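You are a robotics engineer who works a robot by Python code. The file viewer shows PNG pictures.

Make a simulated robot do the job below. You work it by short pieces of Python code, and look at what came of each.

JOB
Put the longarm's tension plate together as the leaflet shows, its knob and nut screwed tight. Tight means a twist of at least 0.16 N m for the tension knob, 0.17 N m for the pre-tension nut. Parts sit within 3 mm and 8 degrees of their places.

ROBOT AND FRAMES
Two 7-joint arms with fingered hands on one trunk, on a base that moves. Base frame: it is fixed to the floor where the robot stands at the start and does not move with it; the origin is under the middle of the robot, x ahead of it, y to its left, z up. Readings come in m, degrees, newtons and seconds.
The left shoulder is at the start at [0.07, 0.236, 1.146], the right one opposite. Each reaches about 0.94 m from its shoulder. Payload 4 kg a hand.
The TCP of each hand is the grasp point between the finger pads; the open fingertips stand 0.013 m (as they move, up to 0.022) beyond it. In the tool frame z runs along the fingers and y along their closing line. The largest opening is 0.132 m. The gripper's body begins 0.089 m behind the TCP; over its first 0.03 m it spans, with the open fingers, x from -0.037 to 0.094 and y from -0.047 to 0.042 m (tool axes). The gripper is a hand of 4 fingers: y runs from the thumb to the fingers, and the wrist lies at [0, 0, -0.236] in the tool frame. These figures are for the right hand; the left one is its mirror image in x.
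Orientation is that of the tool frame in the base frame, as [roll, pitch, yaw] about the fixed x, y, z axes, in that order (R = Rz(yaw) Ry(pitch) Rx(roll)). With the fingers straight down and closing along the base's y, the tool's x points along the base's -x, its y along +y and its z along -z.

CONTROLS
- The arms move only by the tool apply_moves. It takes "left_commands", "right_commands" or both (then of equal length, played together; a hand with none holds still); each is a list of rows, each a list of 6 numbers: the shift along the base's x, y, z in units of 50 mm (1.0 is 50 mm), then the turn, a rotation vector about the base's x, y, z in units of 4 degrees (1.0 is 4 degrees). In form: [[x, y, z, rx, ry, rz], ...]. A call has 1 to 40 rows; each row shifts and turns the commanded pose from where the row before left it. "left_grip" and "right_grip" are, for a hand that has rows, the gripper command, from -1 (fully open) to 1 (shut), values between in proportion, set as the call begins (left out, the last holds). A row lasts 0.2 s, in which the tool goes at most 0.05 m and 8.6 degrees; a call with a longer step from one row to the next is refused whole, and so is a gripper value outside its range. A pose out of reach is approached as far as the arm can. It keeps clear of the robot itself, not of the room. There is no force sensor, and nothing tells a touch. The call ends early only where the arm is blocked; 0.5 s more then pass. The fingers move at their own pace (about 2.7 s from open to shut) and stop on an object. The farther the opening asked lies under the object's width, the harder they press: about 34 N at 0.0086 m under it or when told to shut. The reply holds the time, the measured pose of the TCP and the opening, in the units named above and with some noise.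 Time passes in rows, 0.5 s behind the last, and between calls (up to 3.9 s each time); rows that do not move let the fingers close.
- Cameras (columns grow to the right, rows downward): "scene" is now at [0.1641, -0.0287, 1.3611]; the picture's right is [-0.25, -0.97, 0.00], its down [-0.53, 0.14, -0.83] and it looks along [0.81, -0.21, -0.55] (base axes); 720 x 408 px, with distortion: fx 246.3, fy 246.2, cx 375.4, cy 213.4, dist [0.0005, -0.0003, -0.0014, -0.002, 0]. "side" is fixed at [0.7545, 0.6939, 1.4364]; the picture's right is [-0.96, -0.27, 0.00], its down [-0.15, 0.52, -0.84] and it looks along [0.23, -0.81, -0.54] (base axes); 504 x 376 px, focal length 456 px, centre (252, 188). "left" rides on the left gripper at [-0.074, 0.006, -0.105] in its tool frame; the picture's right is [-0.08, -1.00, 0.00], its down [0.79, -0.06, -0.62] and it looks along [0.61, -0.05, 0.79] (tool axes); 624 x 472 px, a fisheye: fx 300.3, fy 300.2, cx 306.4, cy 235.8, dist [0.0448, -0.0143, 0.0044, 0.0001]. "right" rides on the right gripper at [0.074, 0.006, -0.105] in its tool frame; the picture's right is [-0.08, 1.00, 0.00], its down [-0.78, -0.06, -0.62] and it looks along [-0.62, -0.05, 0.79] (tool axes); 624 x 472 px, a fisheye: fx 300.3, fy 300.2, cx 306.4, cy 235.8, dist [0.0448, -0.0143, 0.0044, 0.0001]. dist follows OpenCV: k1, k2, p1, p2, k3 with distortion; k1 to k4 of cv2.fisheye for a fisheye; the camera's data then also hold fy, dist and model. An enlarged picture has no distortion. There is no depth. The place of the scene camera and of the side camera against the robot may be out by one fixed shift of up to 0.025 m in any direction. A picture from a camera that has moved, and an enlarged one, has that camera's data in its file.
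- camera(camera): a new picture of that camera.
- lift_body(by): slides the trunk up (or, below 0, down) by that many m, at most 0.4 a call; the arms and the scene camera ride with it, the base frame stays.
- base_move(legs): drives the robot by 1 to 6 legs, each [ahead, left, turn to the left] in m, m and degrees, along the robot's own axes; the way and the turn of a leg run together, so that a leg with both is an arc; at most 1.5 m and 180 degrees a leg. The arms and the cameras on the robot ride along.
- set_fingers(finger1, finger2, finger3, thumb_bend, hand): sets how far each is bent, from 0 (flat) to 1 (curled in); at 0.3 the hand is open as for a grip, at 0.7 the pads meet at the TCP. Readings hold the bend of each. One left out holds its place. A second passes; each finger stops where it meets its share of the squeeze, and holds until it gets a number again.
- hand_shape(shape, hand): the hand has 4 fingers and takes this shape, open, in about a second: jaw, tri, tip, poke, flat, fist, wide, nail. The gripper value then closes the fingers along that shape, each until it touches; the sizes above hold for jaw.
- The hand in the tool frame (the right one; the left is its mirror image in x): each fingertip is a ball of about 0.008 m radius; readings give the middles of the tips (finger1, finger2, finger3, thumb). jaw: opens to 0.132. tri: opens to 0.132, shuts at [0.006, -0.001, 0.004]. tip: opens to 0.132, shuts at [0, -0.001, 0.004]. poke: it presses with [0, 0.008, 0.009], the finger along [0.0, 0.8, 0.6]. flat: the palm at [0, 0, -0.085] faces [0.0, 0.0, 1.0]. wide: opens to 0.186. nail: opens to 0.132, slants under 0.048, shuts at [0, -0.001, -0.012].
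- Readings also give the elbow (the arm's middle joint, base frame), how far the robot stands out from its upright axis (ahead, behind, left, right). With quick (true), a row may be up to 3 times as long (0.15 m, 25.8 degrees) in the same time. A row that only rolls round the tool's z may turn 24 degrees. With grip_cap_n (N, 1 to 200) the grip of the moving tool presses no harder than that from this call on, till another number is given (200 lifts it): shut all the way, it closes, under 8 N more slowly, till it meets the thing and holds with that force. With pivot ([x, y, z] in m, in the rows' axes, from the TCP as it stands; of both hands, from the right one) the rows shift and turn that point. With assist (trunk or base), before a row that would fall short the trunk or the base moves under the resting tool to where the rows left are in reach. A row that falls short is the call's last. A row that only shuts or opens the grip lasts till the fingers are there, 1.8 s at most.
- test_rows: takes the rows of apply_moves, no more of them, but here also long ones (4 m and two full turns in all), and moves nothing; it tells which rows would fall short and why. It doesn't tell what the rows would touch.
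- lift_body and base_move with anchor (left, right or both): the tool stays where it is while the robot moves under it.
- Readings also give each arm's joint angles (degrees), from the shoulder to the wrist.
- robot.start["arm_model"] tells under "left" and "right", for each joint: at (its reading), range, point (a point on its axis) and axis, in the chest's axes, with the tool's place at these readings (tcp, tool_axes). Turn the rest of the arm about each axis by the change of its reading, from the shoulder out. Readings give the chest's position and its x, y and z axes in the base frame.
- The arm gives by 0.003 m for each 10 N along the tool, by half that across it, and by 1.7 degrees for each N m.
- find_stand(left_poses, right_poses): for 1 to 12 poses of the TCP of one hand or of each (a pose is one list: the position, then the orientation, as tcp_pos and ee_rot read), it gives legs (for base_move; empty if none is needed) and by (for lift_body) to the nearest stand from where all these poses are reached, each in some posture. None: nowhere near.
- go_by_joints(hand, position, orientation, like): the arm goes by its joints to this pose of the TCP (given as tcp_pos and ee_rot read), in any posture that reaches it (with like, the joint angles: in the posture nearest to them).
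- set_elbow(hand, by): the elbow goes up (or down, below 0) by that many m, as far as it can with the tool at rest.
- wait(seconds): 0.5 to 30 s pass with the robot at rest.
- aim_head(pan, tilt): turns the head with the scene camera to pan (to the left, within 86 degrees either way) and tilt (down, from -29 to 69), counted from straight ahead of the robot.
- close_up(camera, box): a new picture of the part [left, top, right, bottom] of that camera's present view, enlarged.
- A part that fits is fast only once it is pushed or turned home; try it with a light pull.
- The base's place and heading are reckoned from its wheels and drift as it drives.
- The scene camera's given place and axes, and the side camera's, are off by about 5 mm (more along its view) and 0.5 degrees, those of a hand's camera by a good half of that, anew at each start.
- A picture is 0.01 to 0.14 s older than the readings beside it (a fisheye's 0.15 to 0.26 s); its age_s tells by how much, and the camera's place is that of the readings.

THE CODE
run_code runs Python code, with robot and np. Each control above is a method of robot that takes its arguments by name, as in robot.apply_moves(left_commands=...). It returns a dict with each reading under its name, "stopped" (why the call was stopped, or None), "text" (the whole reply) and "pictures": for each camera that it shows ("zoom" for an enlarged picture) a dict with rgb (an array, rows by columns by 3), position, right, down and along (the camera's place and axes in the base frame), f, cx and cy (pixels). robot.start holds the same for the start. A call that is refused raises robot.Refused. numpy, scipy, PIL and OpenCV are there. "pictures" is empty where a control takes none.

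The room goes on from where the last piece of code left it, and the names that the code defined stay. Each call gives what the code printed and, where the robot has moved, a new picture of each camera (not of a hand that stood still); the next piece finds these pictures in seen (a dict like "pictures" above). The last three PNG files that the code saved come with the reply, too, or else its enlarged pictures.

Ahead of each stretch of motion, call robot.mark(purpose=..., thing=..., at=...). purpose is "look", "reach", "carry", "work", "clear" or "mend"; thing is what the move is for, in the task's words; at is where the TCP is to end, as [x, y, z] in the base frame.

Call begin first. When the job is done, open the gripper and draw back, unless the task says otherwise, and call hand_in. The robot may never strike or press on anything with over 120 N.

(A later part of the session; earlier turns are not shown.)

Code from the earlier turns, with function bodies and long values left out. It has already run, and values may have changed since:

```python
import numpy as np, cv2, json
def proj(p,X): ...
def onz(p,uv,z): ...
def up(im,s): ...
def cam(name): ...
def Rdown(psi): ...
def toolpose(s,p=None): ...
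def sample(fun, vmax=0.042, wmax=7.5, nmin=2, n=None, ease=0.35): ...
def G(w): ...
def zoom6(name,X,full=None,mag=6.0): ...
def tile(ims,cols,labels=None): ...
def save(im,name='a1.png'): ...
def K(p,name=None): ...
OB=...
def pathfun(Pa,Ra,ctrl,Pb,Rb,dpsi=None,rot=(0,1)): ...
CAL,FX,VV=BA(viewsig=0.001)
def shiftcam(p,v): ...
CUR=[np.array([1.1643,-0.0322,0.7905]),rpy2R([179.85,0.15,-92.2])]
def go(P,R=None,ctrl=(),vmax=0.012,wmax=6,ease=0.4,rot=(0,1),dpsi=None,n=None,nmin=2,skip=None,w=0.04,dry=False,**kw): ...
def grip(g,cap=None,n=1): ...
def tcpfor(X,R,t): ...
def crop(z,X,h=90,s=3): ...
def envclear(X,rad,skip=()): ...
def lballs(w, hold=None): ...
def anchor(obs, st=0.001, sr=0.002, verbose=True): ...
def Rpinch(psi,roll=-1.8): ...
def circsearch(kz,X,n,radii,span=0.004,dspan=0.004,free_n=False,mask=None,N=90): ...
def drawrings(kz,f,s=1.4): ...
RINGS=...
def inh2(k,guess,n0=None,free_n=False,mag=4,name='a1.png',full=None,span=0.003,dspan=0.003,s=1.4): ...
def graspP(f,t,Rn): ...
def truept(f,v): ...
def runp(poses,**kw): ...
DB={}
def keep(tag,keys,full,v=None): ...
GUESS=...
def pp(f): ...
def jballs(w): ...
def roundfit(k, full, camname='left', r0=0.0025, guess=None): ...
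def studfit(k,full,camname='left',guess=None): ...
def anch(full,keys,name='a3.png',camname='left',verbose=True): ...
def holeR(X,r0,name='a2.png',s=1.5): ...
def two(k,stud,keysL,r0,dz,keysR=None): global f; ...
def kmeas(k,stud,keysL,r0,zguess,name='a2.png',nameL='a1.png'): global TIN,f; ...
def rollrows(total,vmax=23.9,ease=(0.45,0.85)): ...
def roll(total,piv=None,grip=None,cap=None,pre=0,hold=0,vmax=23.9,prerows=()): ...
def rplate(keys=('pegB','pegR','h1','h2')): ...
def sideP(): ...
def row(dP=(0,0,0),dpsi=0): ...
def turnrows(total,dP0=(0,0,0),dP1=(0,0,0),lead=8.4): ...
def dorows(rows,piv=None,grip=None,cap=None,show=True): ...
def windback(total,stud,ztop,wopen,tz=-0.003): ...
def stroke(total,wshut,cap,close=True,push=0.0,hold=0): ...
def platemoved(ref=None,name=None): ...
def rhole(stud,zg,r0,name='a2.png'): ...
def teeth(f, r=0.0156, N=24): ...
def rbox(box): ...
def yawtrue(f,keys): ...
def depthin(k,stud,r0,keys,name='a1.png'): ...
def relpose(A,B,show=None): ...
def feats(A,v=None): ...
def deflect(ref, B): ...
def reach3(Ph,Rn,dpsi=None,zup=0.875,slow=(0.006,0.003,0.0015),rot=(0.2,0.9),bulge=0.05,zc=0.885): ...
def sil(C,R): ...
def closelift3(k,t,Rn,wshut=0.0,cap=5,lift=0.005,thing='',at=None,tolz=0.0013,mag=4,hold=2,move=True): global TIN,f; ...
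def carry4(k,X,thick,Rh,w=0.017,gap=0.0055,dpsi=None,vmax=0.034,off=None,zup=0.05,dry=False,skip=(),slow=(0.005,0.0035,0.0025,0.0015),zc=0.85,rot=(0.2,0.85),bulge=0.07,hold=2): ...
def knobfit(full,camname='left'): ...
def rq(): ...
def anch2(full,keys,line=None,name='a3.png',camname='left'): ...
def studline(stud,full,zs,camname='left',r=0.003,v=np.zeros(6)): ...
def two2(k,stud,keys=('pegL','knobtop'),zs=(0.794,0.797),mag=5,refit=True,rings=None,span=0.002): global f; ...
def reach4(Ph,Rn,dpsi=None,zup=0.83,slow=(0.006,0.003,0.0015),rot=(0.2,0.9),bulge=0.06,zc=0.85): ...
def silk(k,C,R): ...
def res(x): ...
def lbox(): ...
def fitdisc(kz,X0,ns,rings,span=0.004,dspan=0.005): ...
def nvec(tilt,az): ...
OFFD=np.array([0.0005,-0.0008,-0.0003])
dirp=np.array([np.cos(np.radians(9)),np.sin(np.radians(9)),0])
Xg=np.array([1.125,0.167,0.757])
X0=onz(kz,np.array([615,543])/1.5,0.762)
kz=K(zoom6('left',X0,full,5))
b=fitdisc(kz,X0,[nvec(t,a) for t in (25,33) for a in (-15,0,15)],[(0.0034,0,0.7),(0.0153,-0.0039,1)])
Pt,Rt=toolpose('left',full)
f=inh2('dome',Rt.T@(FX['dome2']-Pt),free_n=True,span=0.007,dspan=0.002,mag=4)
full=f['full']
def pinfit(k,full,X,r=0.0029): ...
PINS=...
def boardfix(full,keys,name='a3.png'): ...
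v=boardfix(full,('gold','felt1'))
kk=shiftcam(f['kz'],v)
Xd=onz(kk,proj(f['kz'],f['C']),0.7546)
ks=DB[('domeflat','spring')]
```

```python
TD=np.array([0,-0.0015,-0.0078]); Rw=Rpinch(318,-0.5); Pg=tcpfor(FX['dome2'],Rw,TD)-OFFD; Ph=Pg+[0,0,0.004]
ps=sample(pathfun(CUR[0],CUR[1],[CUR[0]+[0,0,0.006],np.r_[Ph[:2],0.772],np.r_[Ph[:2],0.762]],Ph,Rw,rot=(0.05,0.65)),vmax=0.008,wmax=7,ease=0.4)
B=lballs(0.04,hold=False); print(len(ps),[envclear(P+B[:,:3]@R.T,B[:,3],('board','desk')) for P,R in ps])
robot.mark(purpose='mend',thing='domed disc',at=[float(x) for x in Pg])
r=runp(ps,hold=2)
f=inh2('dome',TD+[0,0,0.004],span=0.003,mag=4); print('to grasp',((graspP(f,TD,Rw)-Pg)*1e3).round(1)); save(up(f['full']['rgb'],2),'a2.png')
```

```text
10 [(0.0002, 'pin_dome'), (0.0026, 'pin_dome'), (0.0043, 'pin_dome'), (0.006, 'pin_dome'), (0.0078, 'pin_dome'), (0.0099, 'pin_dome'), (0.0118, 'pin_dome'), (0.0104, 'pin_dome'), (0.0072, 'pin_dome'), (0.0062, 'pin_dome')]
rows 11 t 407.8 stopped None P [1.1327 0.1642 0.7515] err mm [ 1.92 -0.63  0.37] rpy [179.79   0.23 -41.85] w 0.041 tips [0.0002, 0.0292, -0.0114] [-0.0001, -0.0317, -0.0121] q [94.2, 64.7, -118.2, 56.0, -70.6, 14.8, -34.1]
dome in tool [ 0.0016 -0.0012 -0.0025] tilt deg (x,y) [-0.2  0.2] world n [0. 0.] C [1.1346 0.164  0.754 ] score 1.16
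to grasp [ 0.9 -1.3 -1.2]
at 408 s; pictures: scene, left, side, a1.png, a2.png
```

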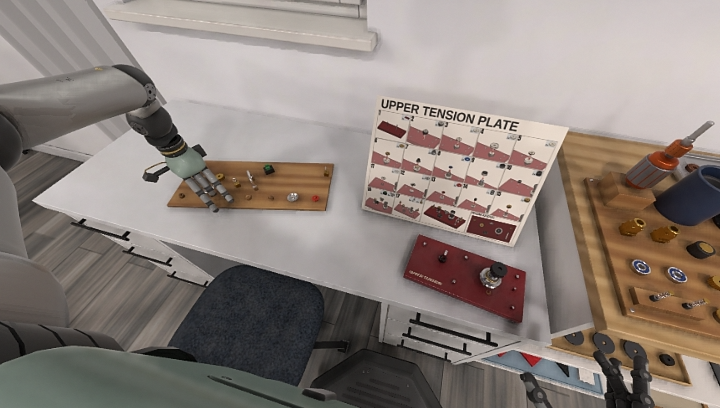

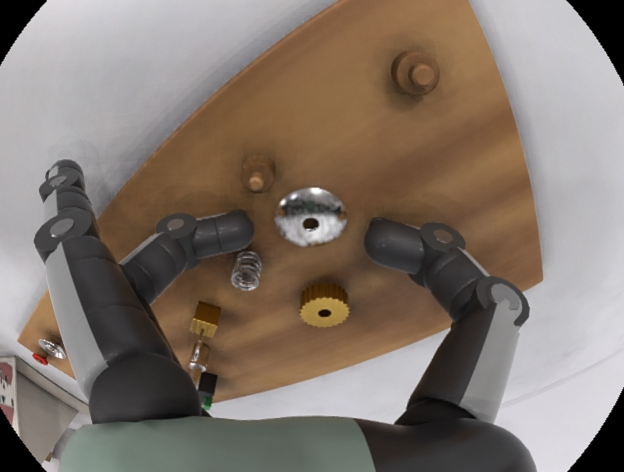

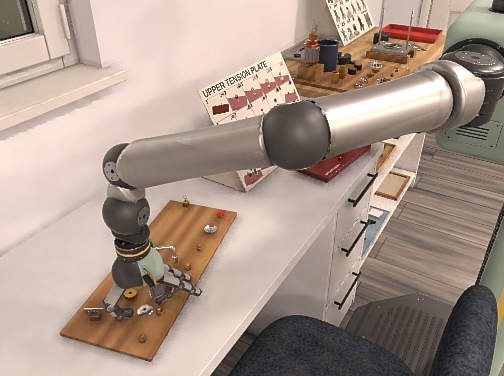

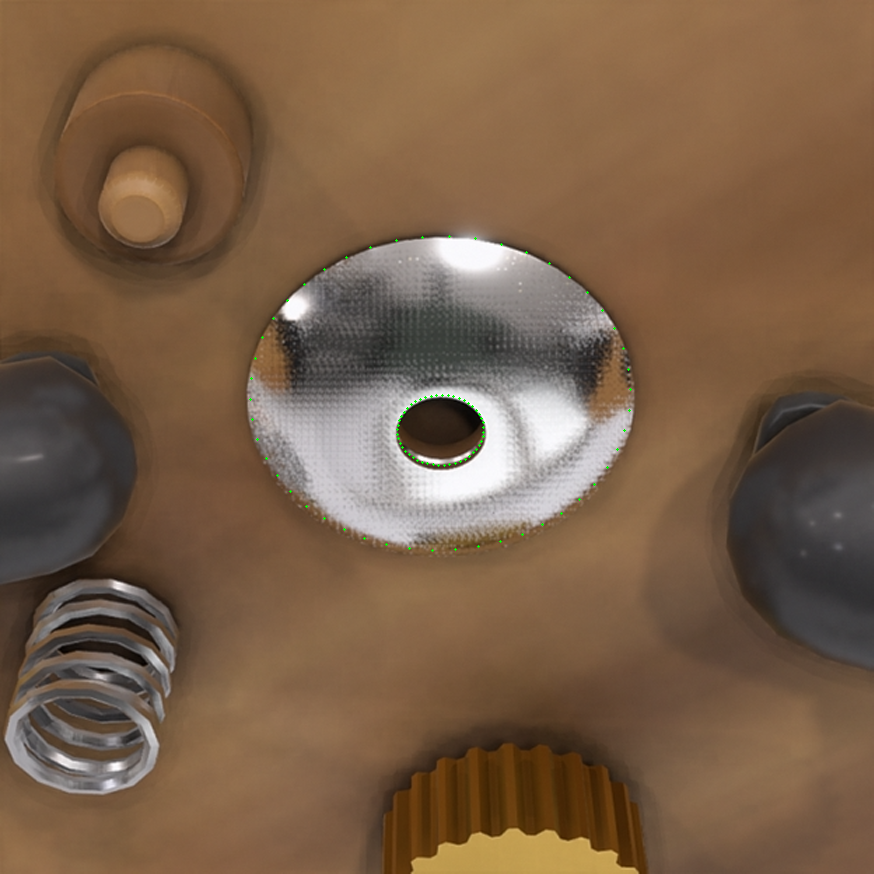

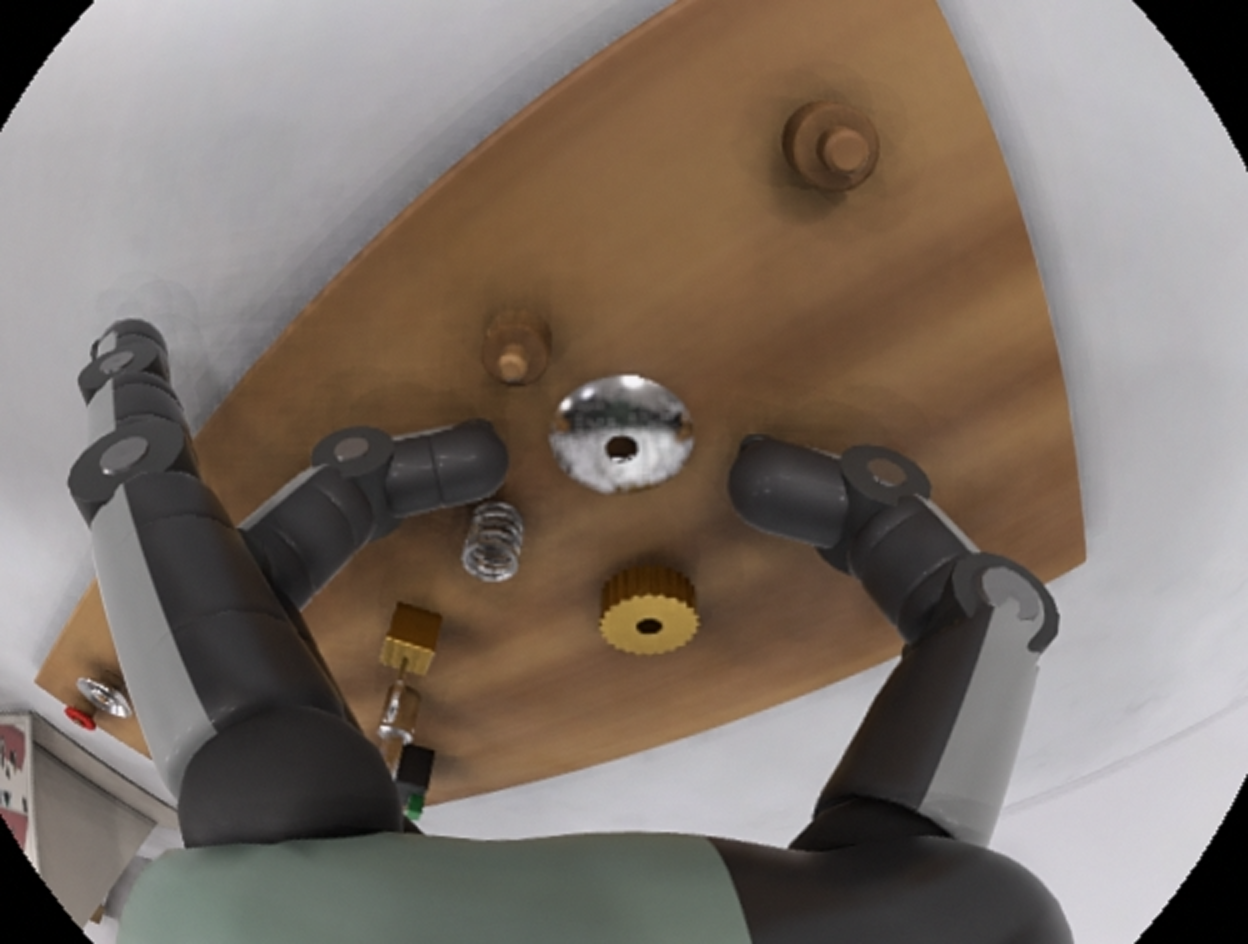

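```python
Pn=CUR[0]+CUR[1]@np.array([0.0011,0.0002,0]); Pn[2]=0.7458
r=go(Pn,ctrl=[np.r_[Pn[:2],0.7495]],nmin=3,hold=1)
f=inh2('dome',TD,span=0.002,mag=5); print(pp(f),'x if z=-7.8:',(pp(f)-0.62*7.8)/0.79); L0=lbox()
zs_=zoom6('side',FX['dome2'],None,6); zr=zoom6('right',FX['dome2'],None,6); save(crop(zs_,FX['dome2'],120,3.5),'a2.png')
```

```text
rows 4 t 408.7 stopped None P [1.1332 0.1643 0.7475] err mm [1.8  0.33 1.67] rpy [179.79   0.17 -41.9 ] w 0.0413 tips [0.0002, 0.0292, -0.0114] [-0.0001, -0.0317, -0.0121] q [93.6, 64.4, -118.1, 55.7, -70.1, 15.0, -33.9]
dome in tool [-0.0005 -0.0014 -0.0076] tilt deg (x,y) [-0.2  0.2] world n [0. 0.] C [1.1338 0.1657 0.7551] score 1.13
4.3087736292515 x if z=-7.8: -0.6673751528462026
at 409 s; pictures: scene, left, side, a1.png, a2.png
```

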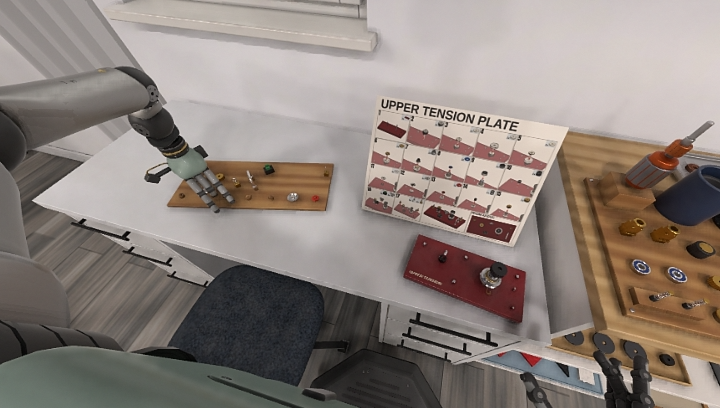

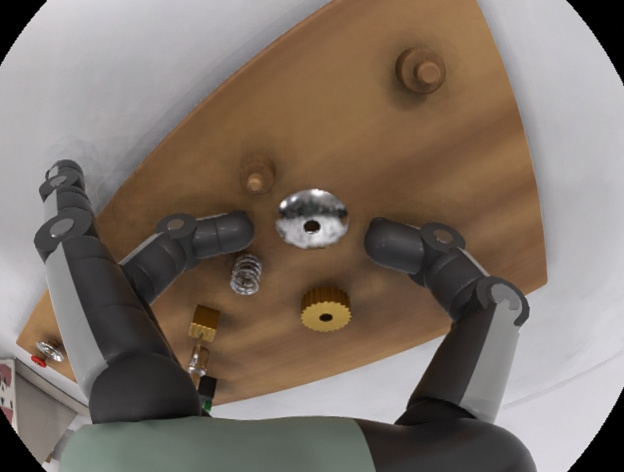

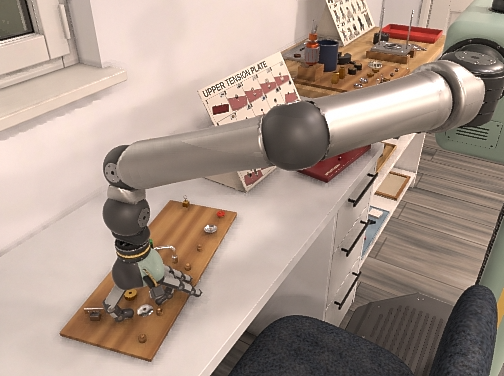

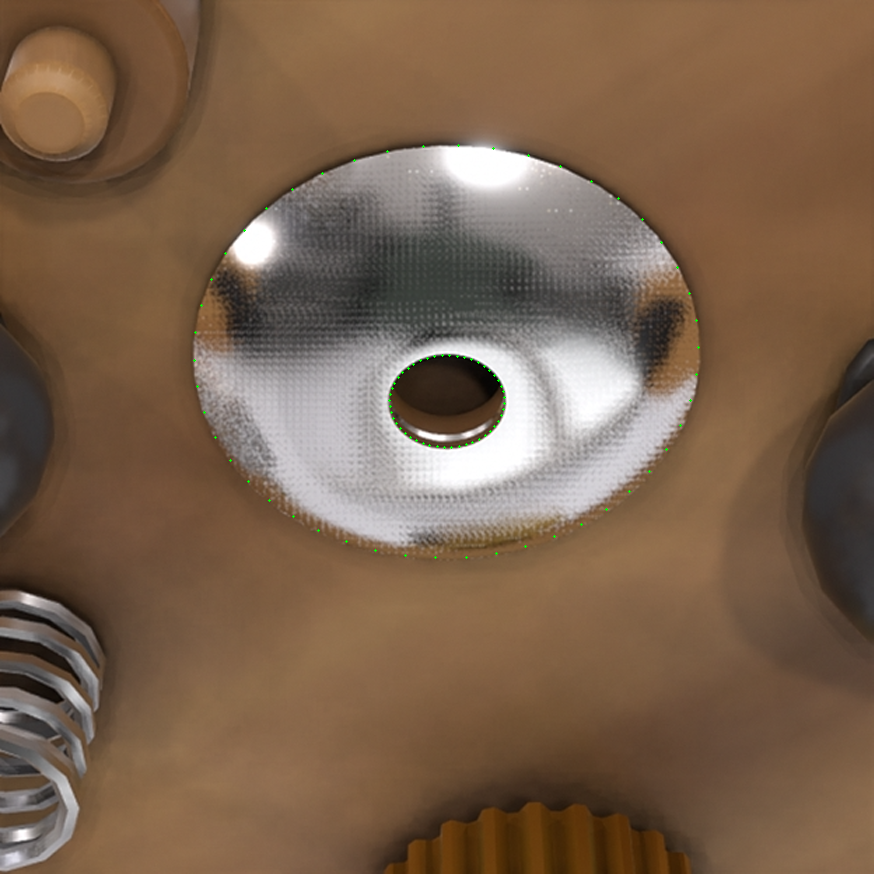

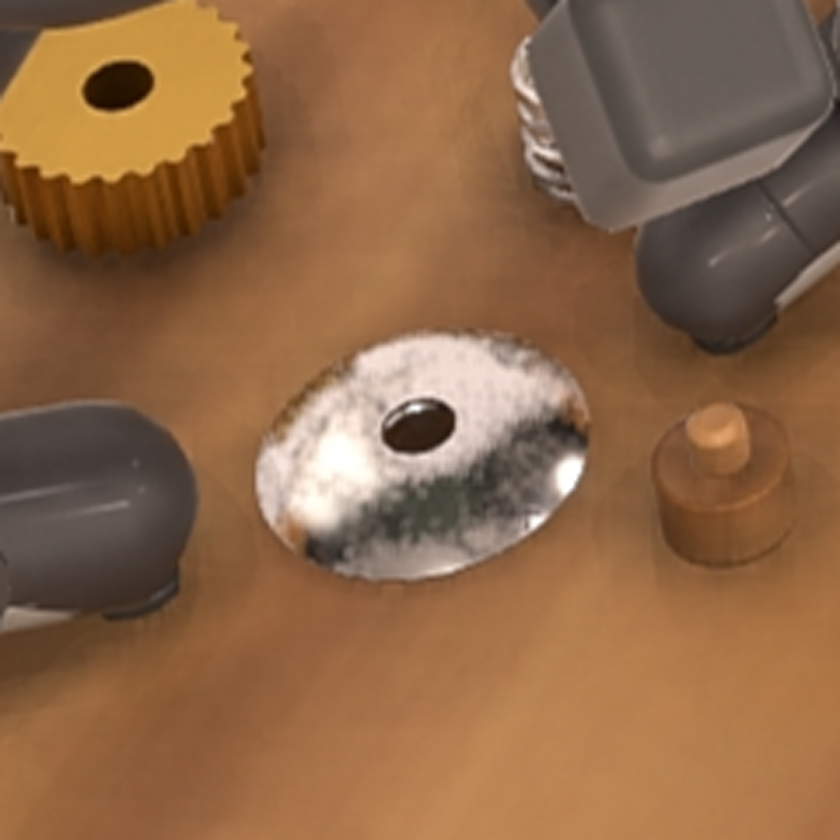

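```python
r=grip(G(0.017),cap=5,n=2); print(r['left_fingertips'])
f=inh2('dome',TD,free_n=True,span=0.002,mag=5); print(pp(f)); L1=lbox()
zs_=zoom6('side',FX['dome2'],None,6); save(crop(zs_,FX['dome2'],120,3.5),'a2.png')
```

```text
t 409.6 stopped None w 0.027 tips [-0.0001, 0.0197, -0.0122] [0.0005, -0.0223, -0.0136] [1.1334, 0.162, 0.7479] [179.9, 0.2, -41.9]
[[-0.0238, 0.0988, -0.0085], [-0.0001, 0.0197, -0.0122], [0.0233, 0.0998, -0.0088], [0.0005, -0.0223, -0.0136]]
dome in tool [ 0.0003  0.0003 -0.007 ] tilt deg (x,y) [ 2.4 -0.4] world n [ 2.3 -1.2] C [1.1331 0.1637 0.7544] score 1.13
4.572264593332515
at 410 s; pictures: scene, left, side, a1.png, a2.png
```

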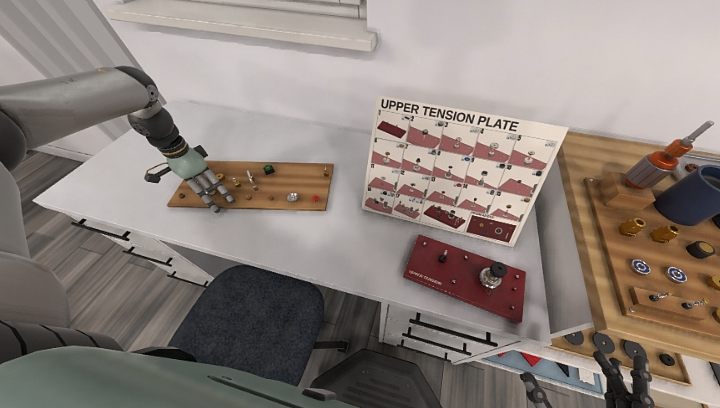

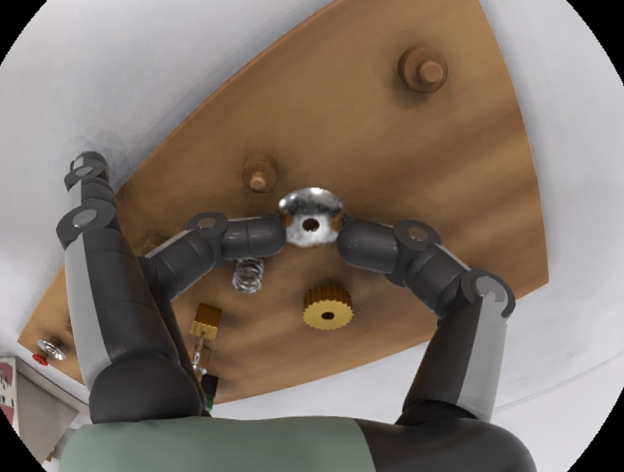

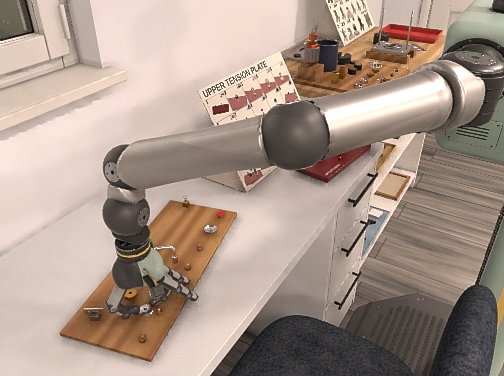

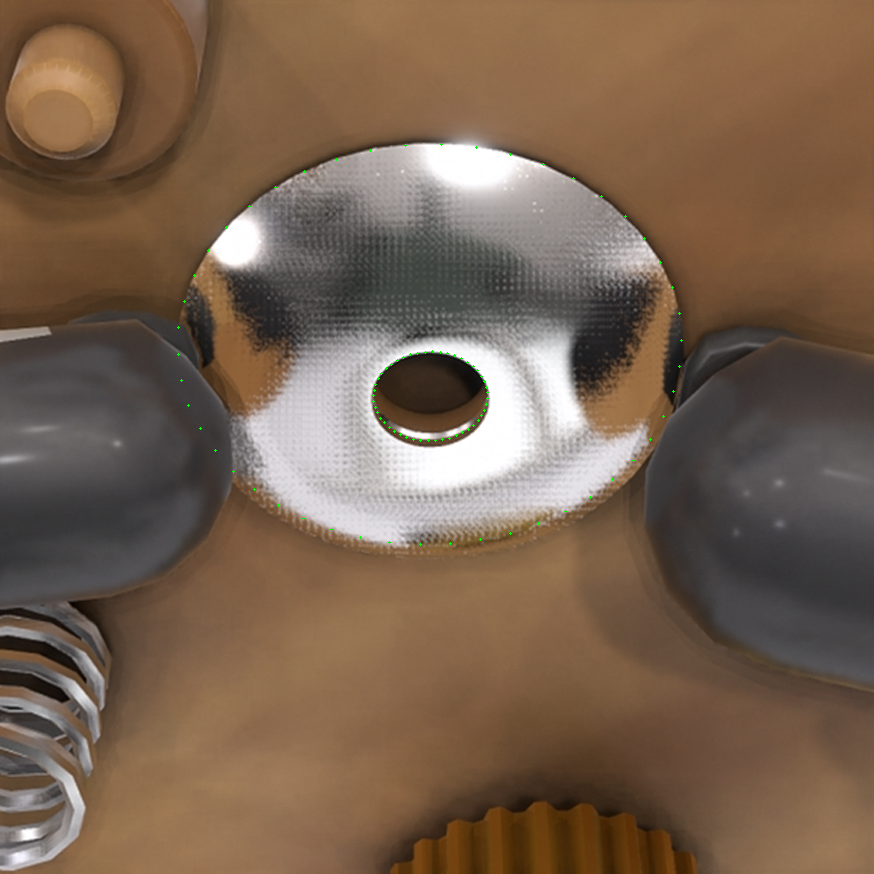

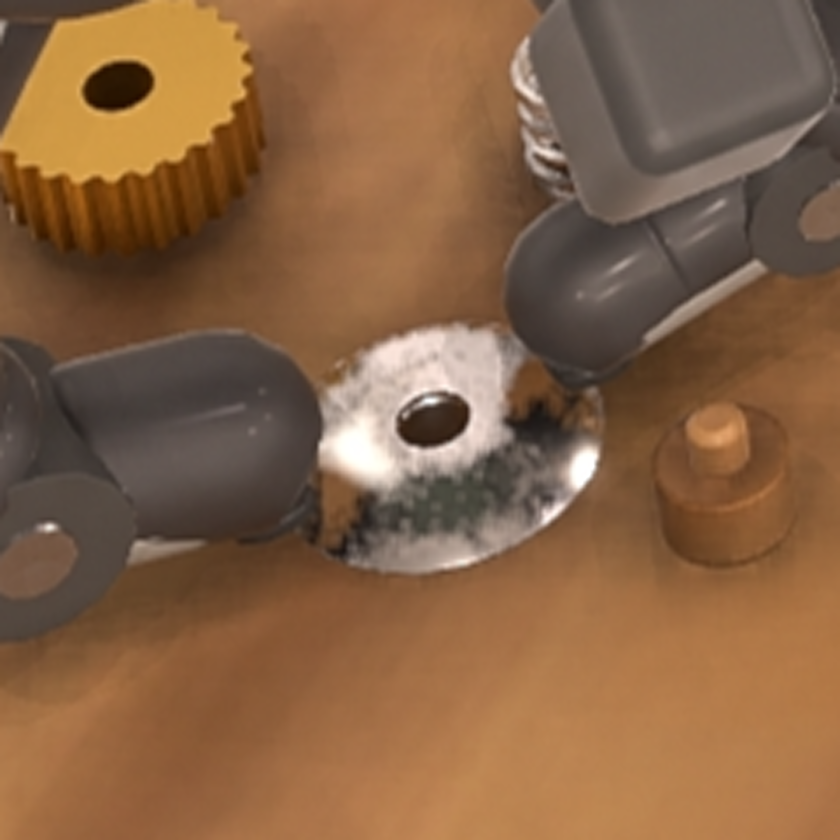

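```python
r=go(CUR[0]+[0,0,0.006],nmin=2,hold=2); print(r['left_fingertips'])
f=inh2('dome',f['t'],free_n=True,span=0.004,mag=5); print(pp(f)); L2=lbox()
zs_=zoom6('side',FX['dome2'],None,6); save(crop(zs_,FX['dome2'],120,3.5),'a2.png'); zr=zoom6('right',FX['dome2'],None,6); save(crop(zr,FX['dome2'],70,6),'a3.png')
```

```text
rows 4 t 411.3 stopped None P [1.1323 0.1631 0.7515] err mm [ 0.93 -0.8  -0.34] rpy [179.81   0.17 -41.86] w 0.0166 tips [-0.0003, 0.0162, -0.0116] [-0.0002, -0.0181, -0.013] q [94.3, 64.7, -118.0, 56.1, -70.8, 14.7, -34.1]
[[-0.0234, 0.1019, -0.0122], [-0.0003, 0.0162, -0.0116], [0.0227, 0.1002, -0.01], [-0.0002, -0.0181, -0.013]]
dome in tool [-0.0003  0.0017 -0.0028] tilt deg (x,y) [ 1.5 -1.1] world n [ 2.1 -0.2] C [1.1309 0.1621 0.7542] score 1.13
1.4622630183987564
at 411 s; pictures: scene, left, side, a1.png, a2.png, a3.png
```

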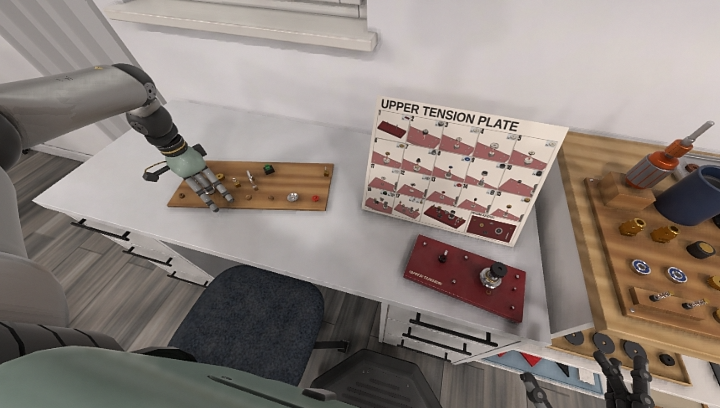

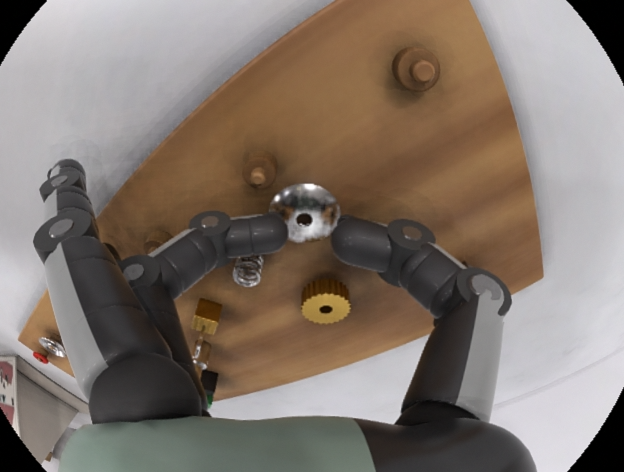

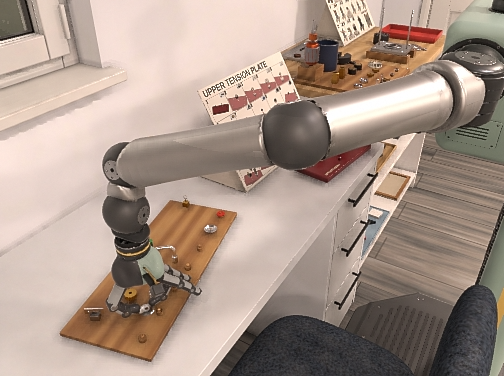

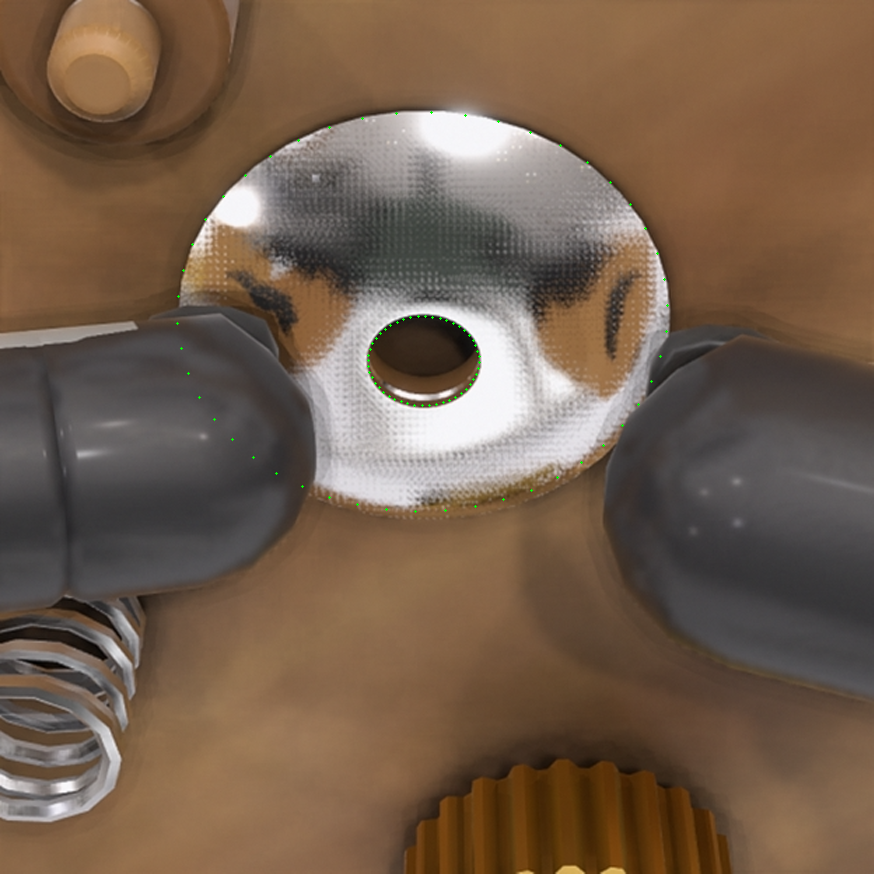

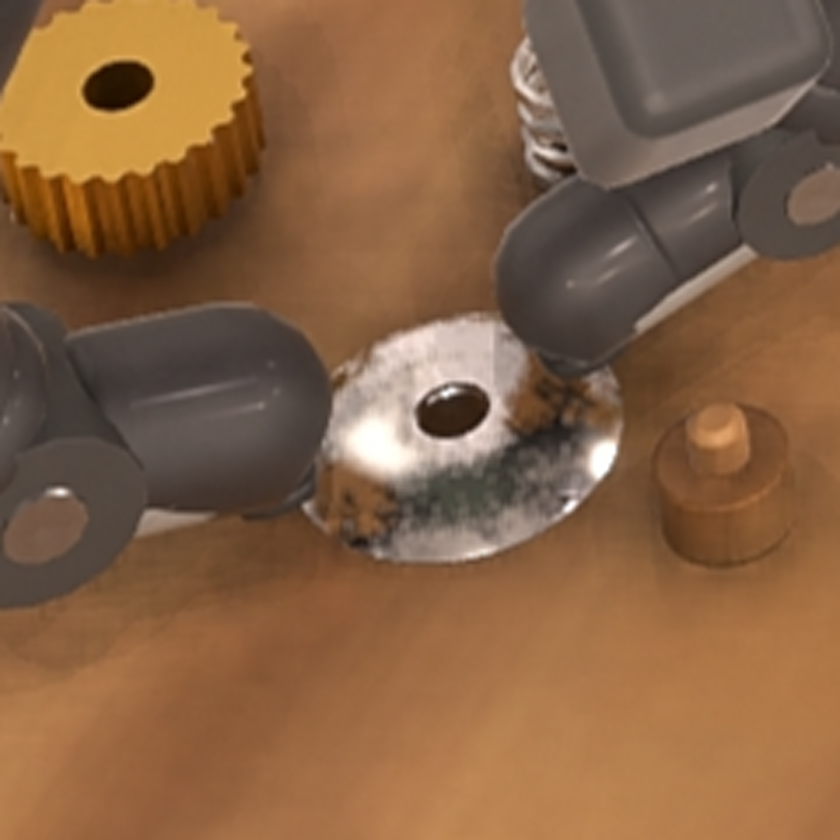

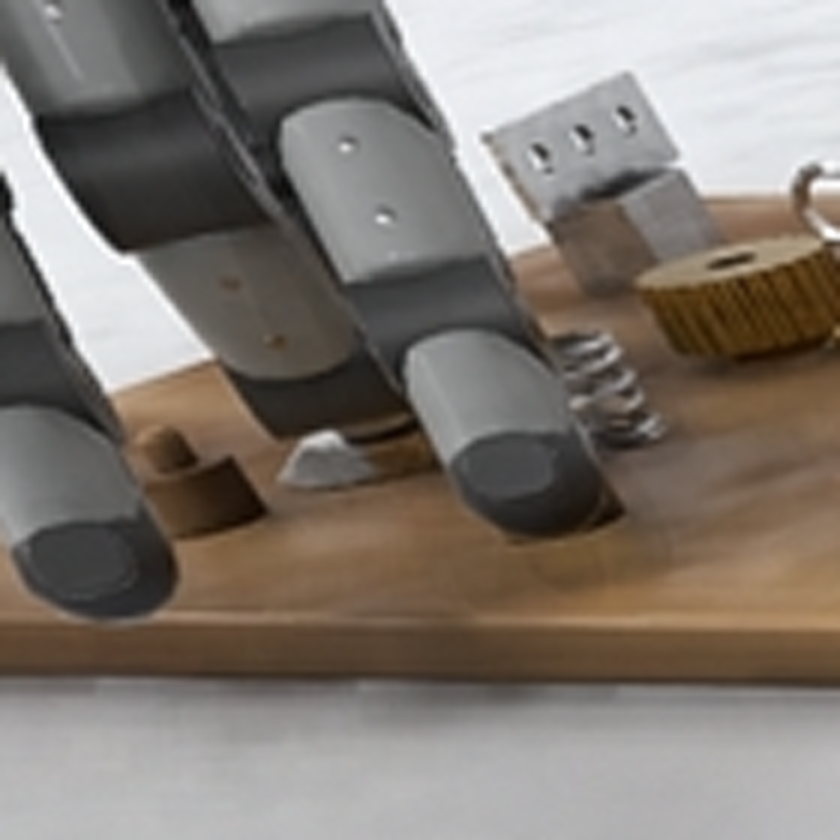

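```python
Xc=CUR[0]+f['R']@f['t']; print(Xc)
r=grip(G(0.036),n=1)
Rw=Rpinch(322,0.4); Pn=tcpfor(np.r_[Xc[:2],0.7546],Rw,TD); Pn[2]=0.7460
B=lballs(0.036,hold=False); print(envclear(Pn+OFFD+B[:,:3]@Rw.T,B[:,3],('board','desk')))
r=go(Pn,Rw,ctrl=[np.r_[Pn[:2],CUR[0][2]]],nmin=4,hold=2,rot=(0,0.7))
f=inh2('dome',TD,span=0.002,mag=5); print(pp(f),'x if z=-7.7:',(pp(f)-0.62*7.7)/0.79); L0=lbox()
```

```text
[1.13   0.1629 0.7546]
t 412.3 stopped None w 0.0342 tips [0.0003, 0.0259, -0.0112] [0.0006, -0.0277, -0.0127] [1.1326, 0.1631, 0.7523] [179.9, 0.2, -41.9]
(0.0074, 'pin_gold')
rows 6 t 413.6 stopped None P [1.1299 0.1611 0.7462] err mm [ 0.73 -0.58  0.2 ] rpy [-179.72    0.02  -37.78] w 0.036 tips [0.0003, 0.0259, -0.0112] [0.0004, -0.0277, -0.0119] q [93.4, 65.7, -116.7, 58.0, -70.2, 13.2, -29.1]
dome in tool [ 0.0002 -0.002  -0.0077] tilt deg (x,y) [-0.  -0.3] world n [0. 0.] C [1.1312 0.1626 0.7539] score 1.16
4.914216076331079 x if z=-7.7: 0.17748870421655558
at 414 s; pictures: scene, left, side, a1.png
```

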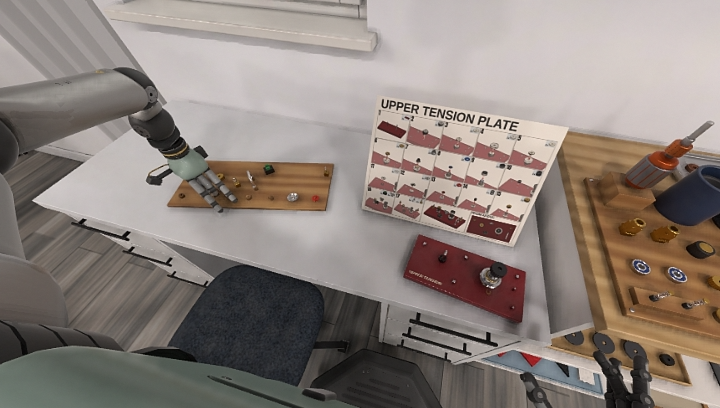

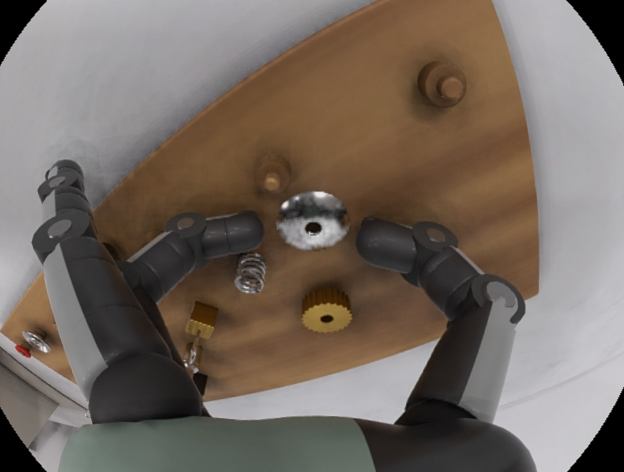

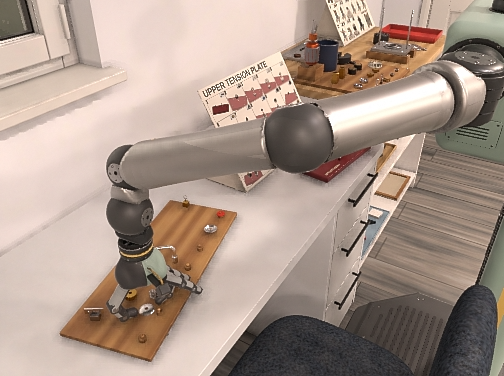

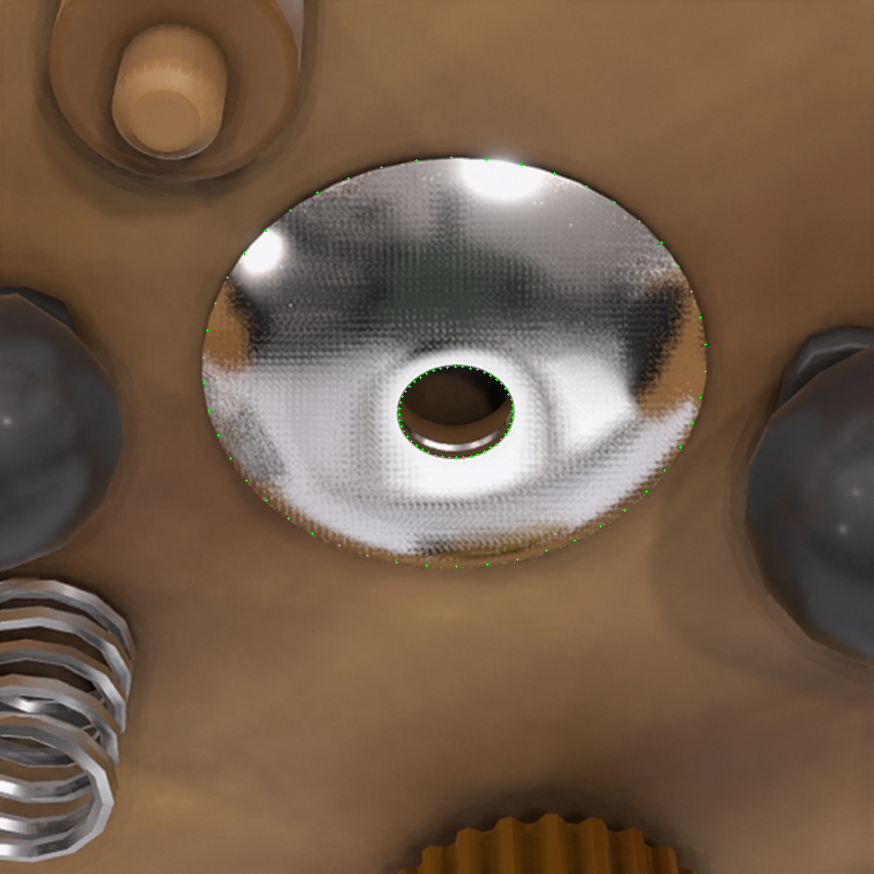

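```python
import inspect
f=inh2('dome',[0.0002,-0.002,-0.0077],free_n=True,mag=4,name='a1.png',s=1.4)
full=cam('left')
save(full['rgb'],'a2.png')
z=zoom6('left',f['C'],full,mag=6)
save(z['rgb'],'a3.png')
print(RINGS['dome'])
```

```text
dome in tool [-0.0001 -0.0019 -0.008 ] tilt deg (x,y) [ 3.1 -0.8] world n [ 2.8 -1.5] C [1.131  0.1627 0.7542] score 1.24
[(0.0034, 0, 0.6), (0.0153, -0.0036, 1)]
at 414 s; pictures: a1.png, a2.png, a3.png
```

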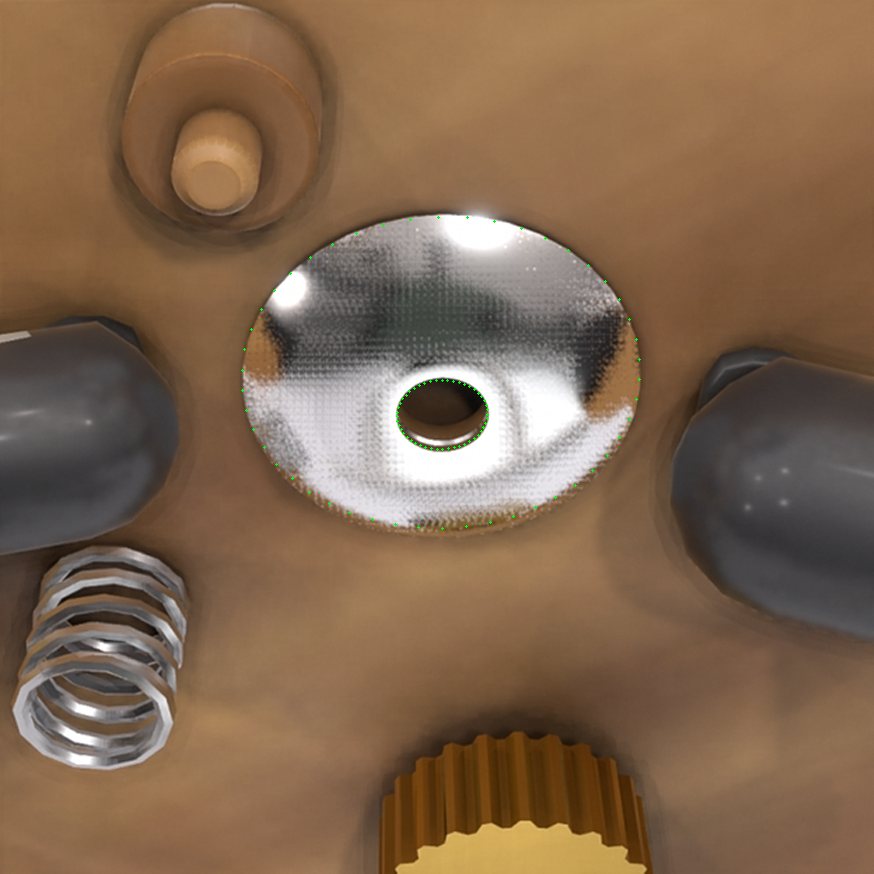

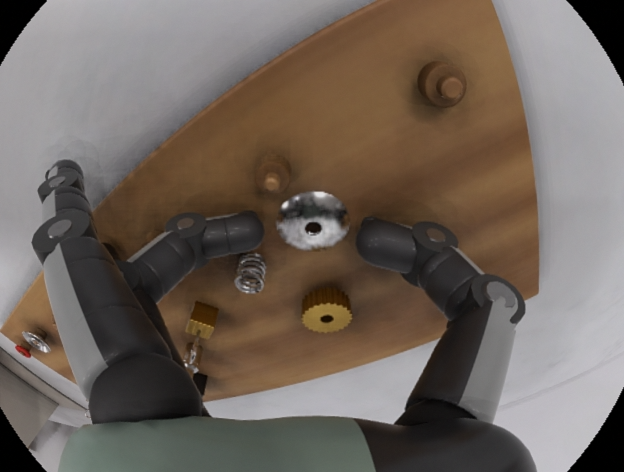

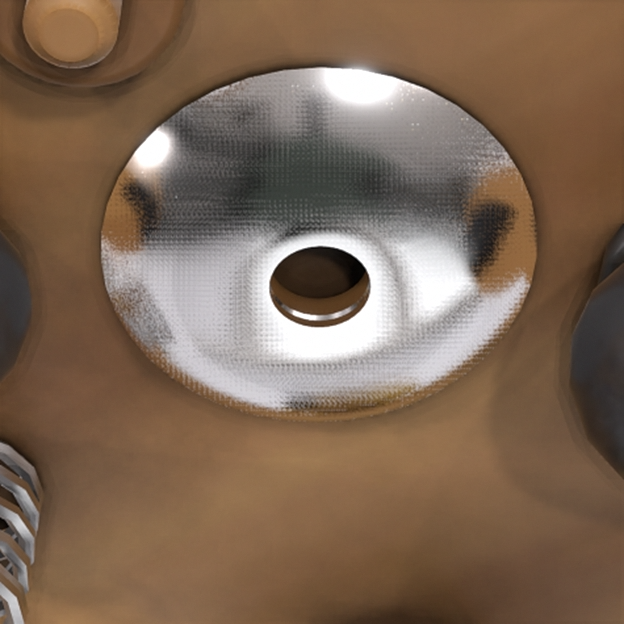

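```python
robot.mark(purpose='mend',thing='dome disc (pick it off the board with the nails)',at=[1.129,0.1617,0.7454])
P=CUR[0]+[0,0,-0.0006]
r=go(P,nmin=1,hold=0)
r=grip(G(0.0255),cap=3,n=2)
print(r['left_fingertips'])
f=inh2('dome',[0.0,-0.002,-0.008],free_n=True,mag=4,name='a1.png',s=1.4)
z=zoom6('left',f['C'],f['full'],mag=6); save(z['rgb'],'a2.png')
```

```text
rows 1 t 414.3 stopped None P [1.1299 0.1612 0.7458] err mm [ 0.77 -0.48  0.43] rpy [-179.69    0.    -37.8 ] w 0.0362 tips [0.0003, 0.0259, -0.0112] [0.0004, -0.0277, -0.0119] q [93.3, 65.7, -116.7, 57.9, -70.1, 13.2, -29.1]
t 415.2 stopped None w 0.0294 tips [0.0004, 0.0209, -0.0116] [0.0, -0.0239, -0.0119] [1.1289, 0.1604, 0.7462] [-179.8, -0.1, -37.8]
[[-0.0223, 0.0959, -0.0069], [0.0004, 0.0209, -0.0116], [0.0236, 0.1009, -0.0094], [0.0, -0.0239, -0.0119]]
dome in tool [ 0.0008 -0.0019 -0.0077] tilt deg (x,y) [ 2.7 -1.8] world n [ 3.2 -0.3] C [1.1319 0.1622 0.754 ] score 1.25
at 415 s; pictures: scene, left, side, a1.png, a2.png
```

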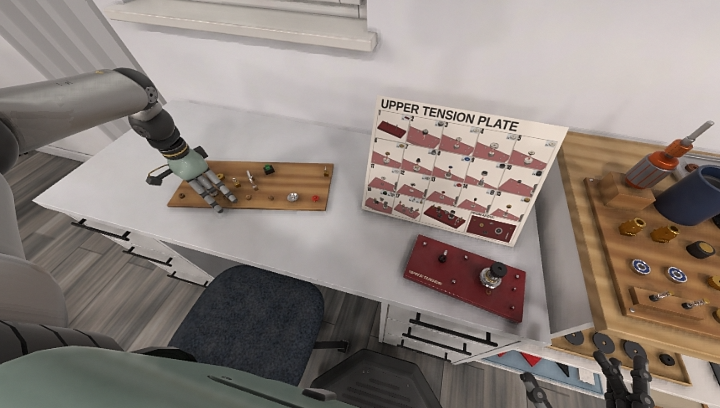

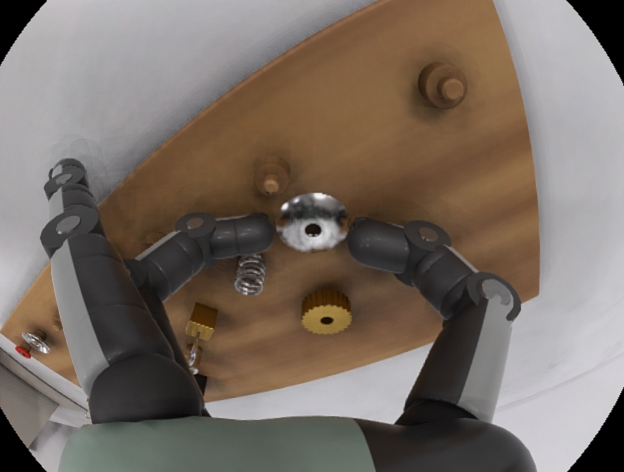

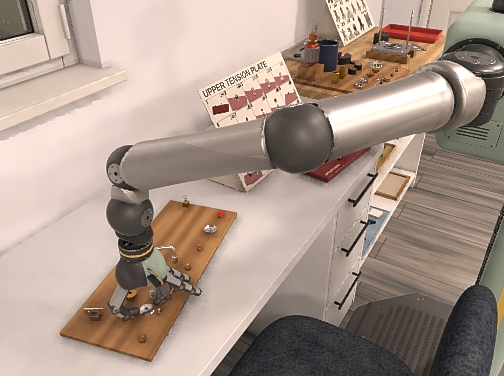

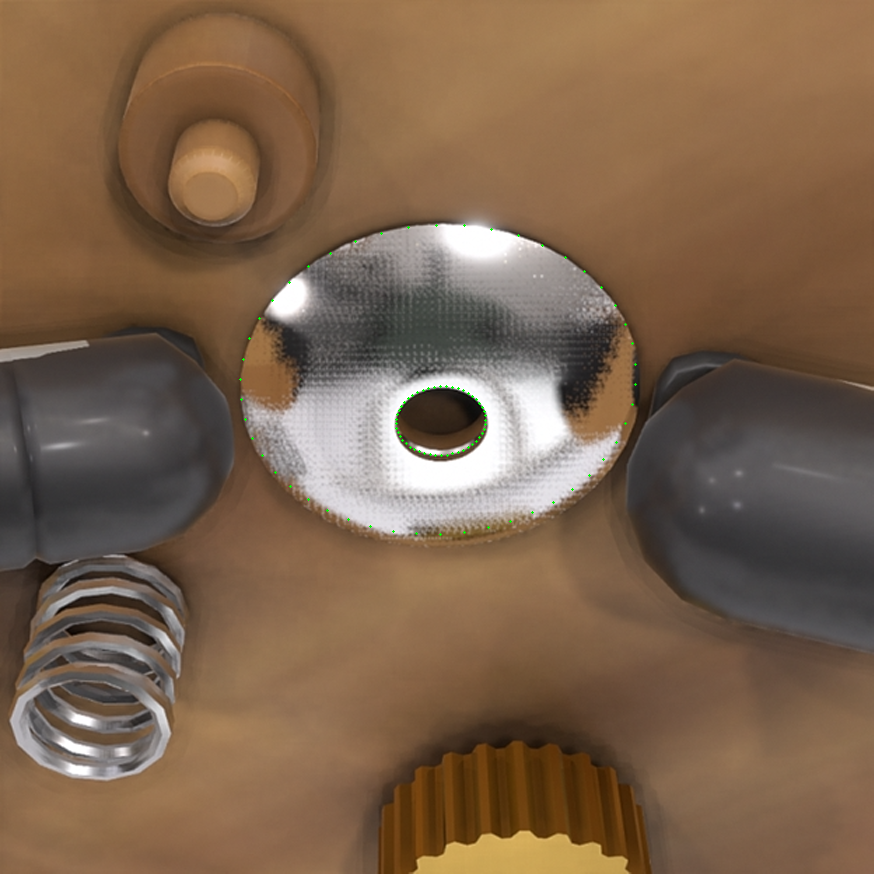

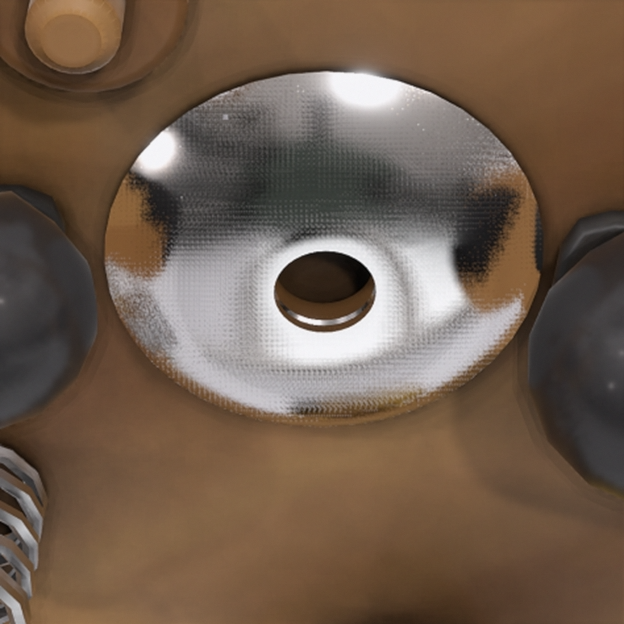

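```python
r=robot.camera(camera='left'); print({k:v for k,v in r.items() if k in('time','left_width','left_fingertips','left_tcp_pos')})
f=inh2('dome',[0.0005,-0.002,-0.008],free_n=True,mag=4,name='a1.png',s=1.4)
```

```text
{}
dome in tool [ 0.0007 -0.0019 -0.0078] tilt deg (x,y) [ 3.  -1.9] world n [ 3.4 -0.4] C [1.1318 0.1622 0.7541] score 1.24
at 415 s; pictures: a1.png
```

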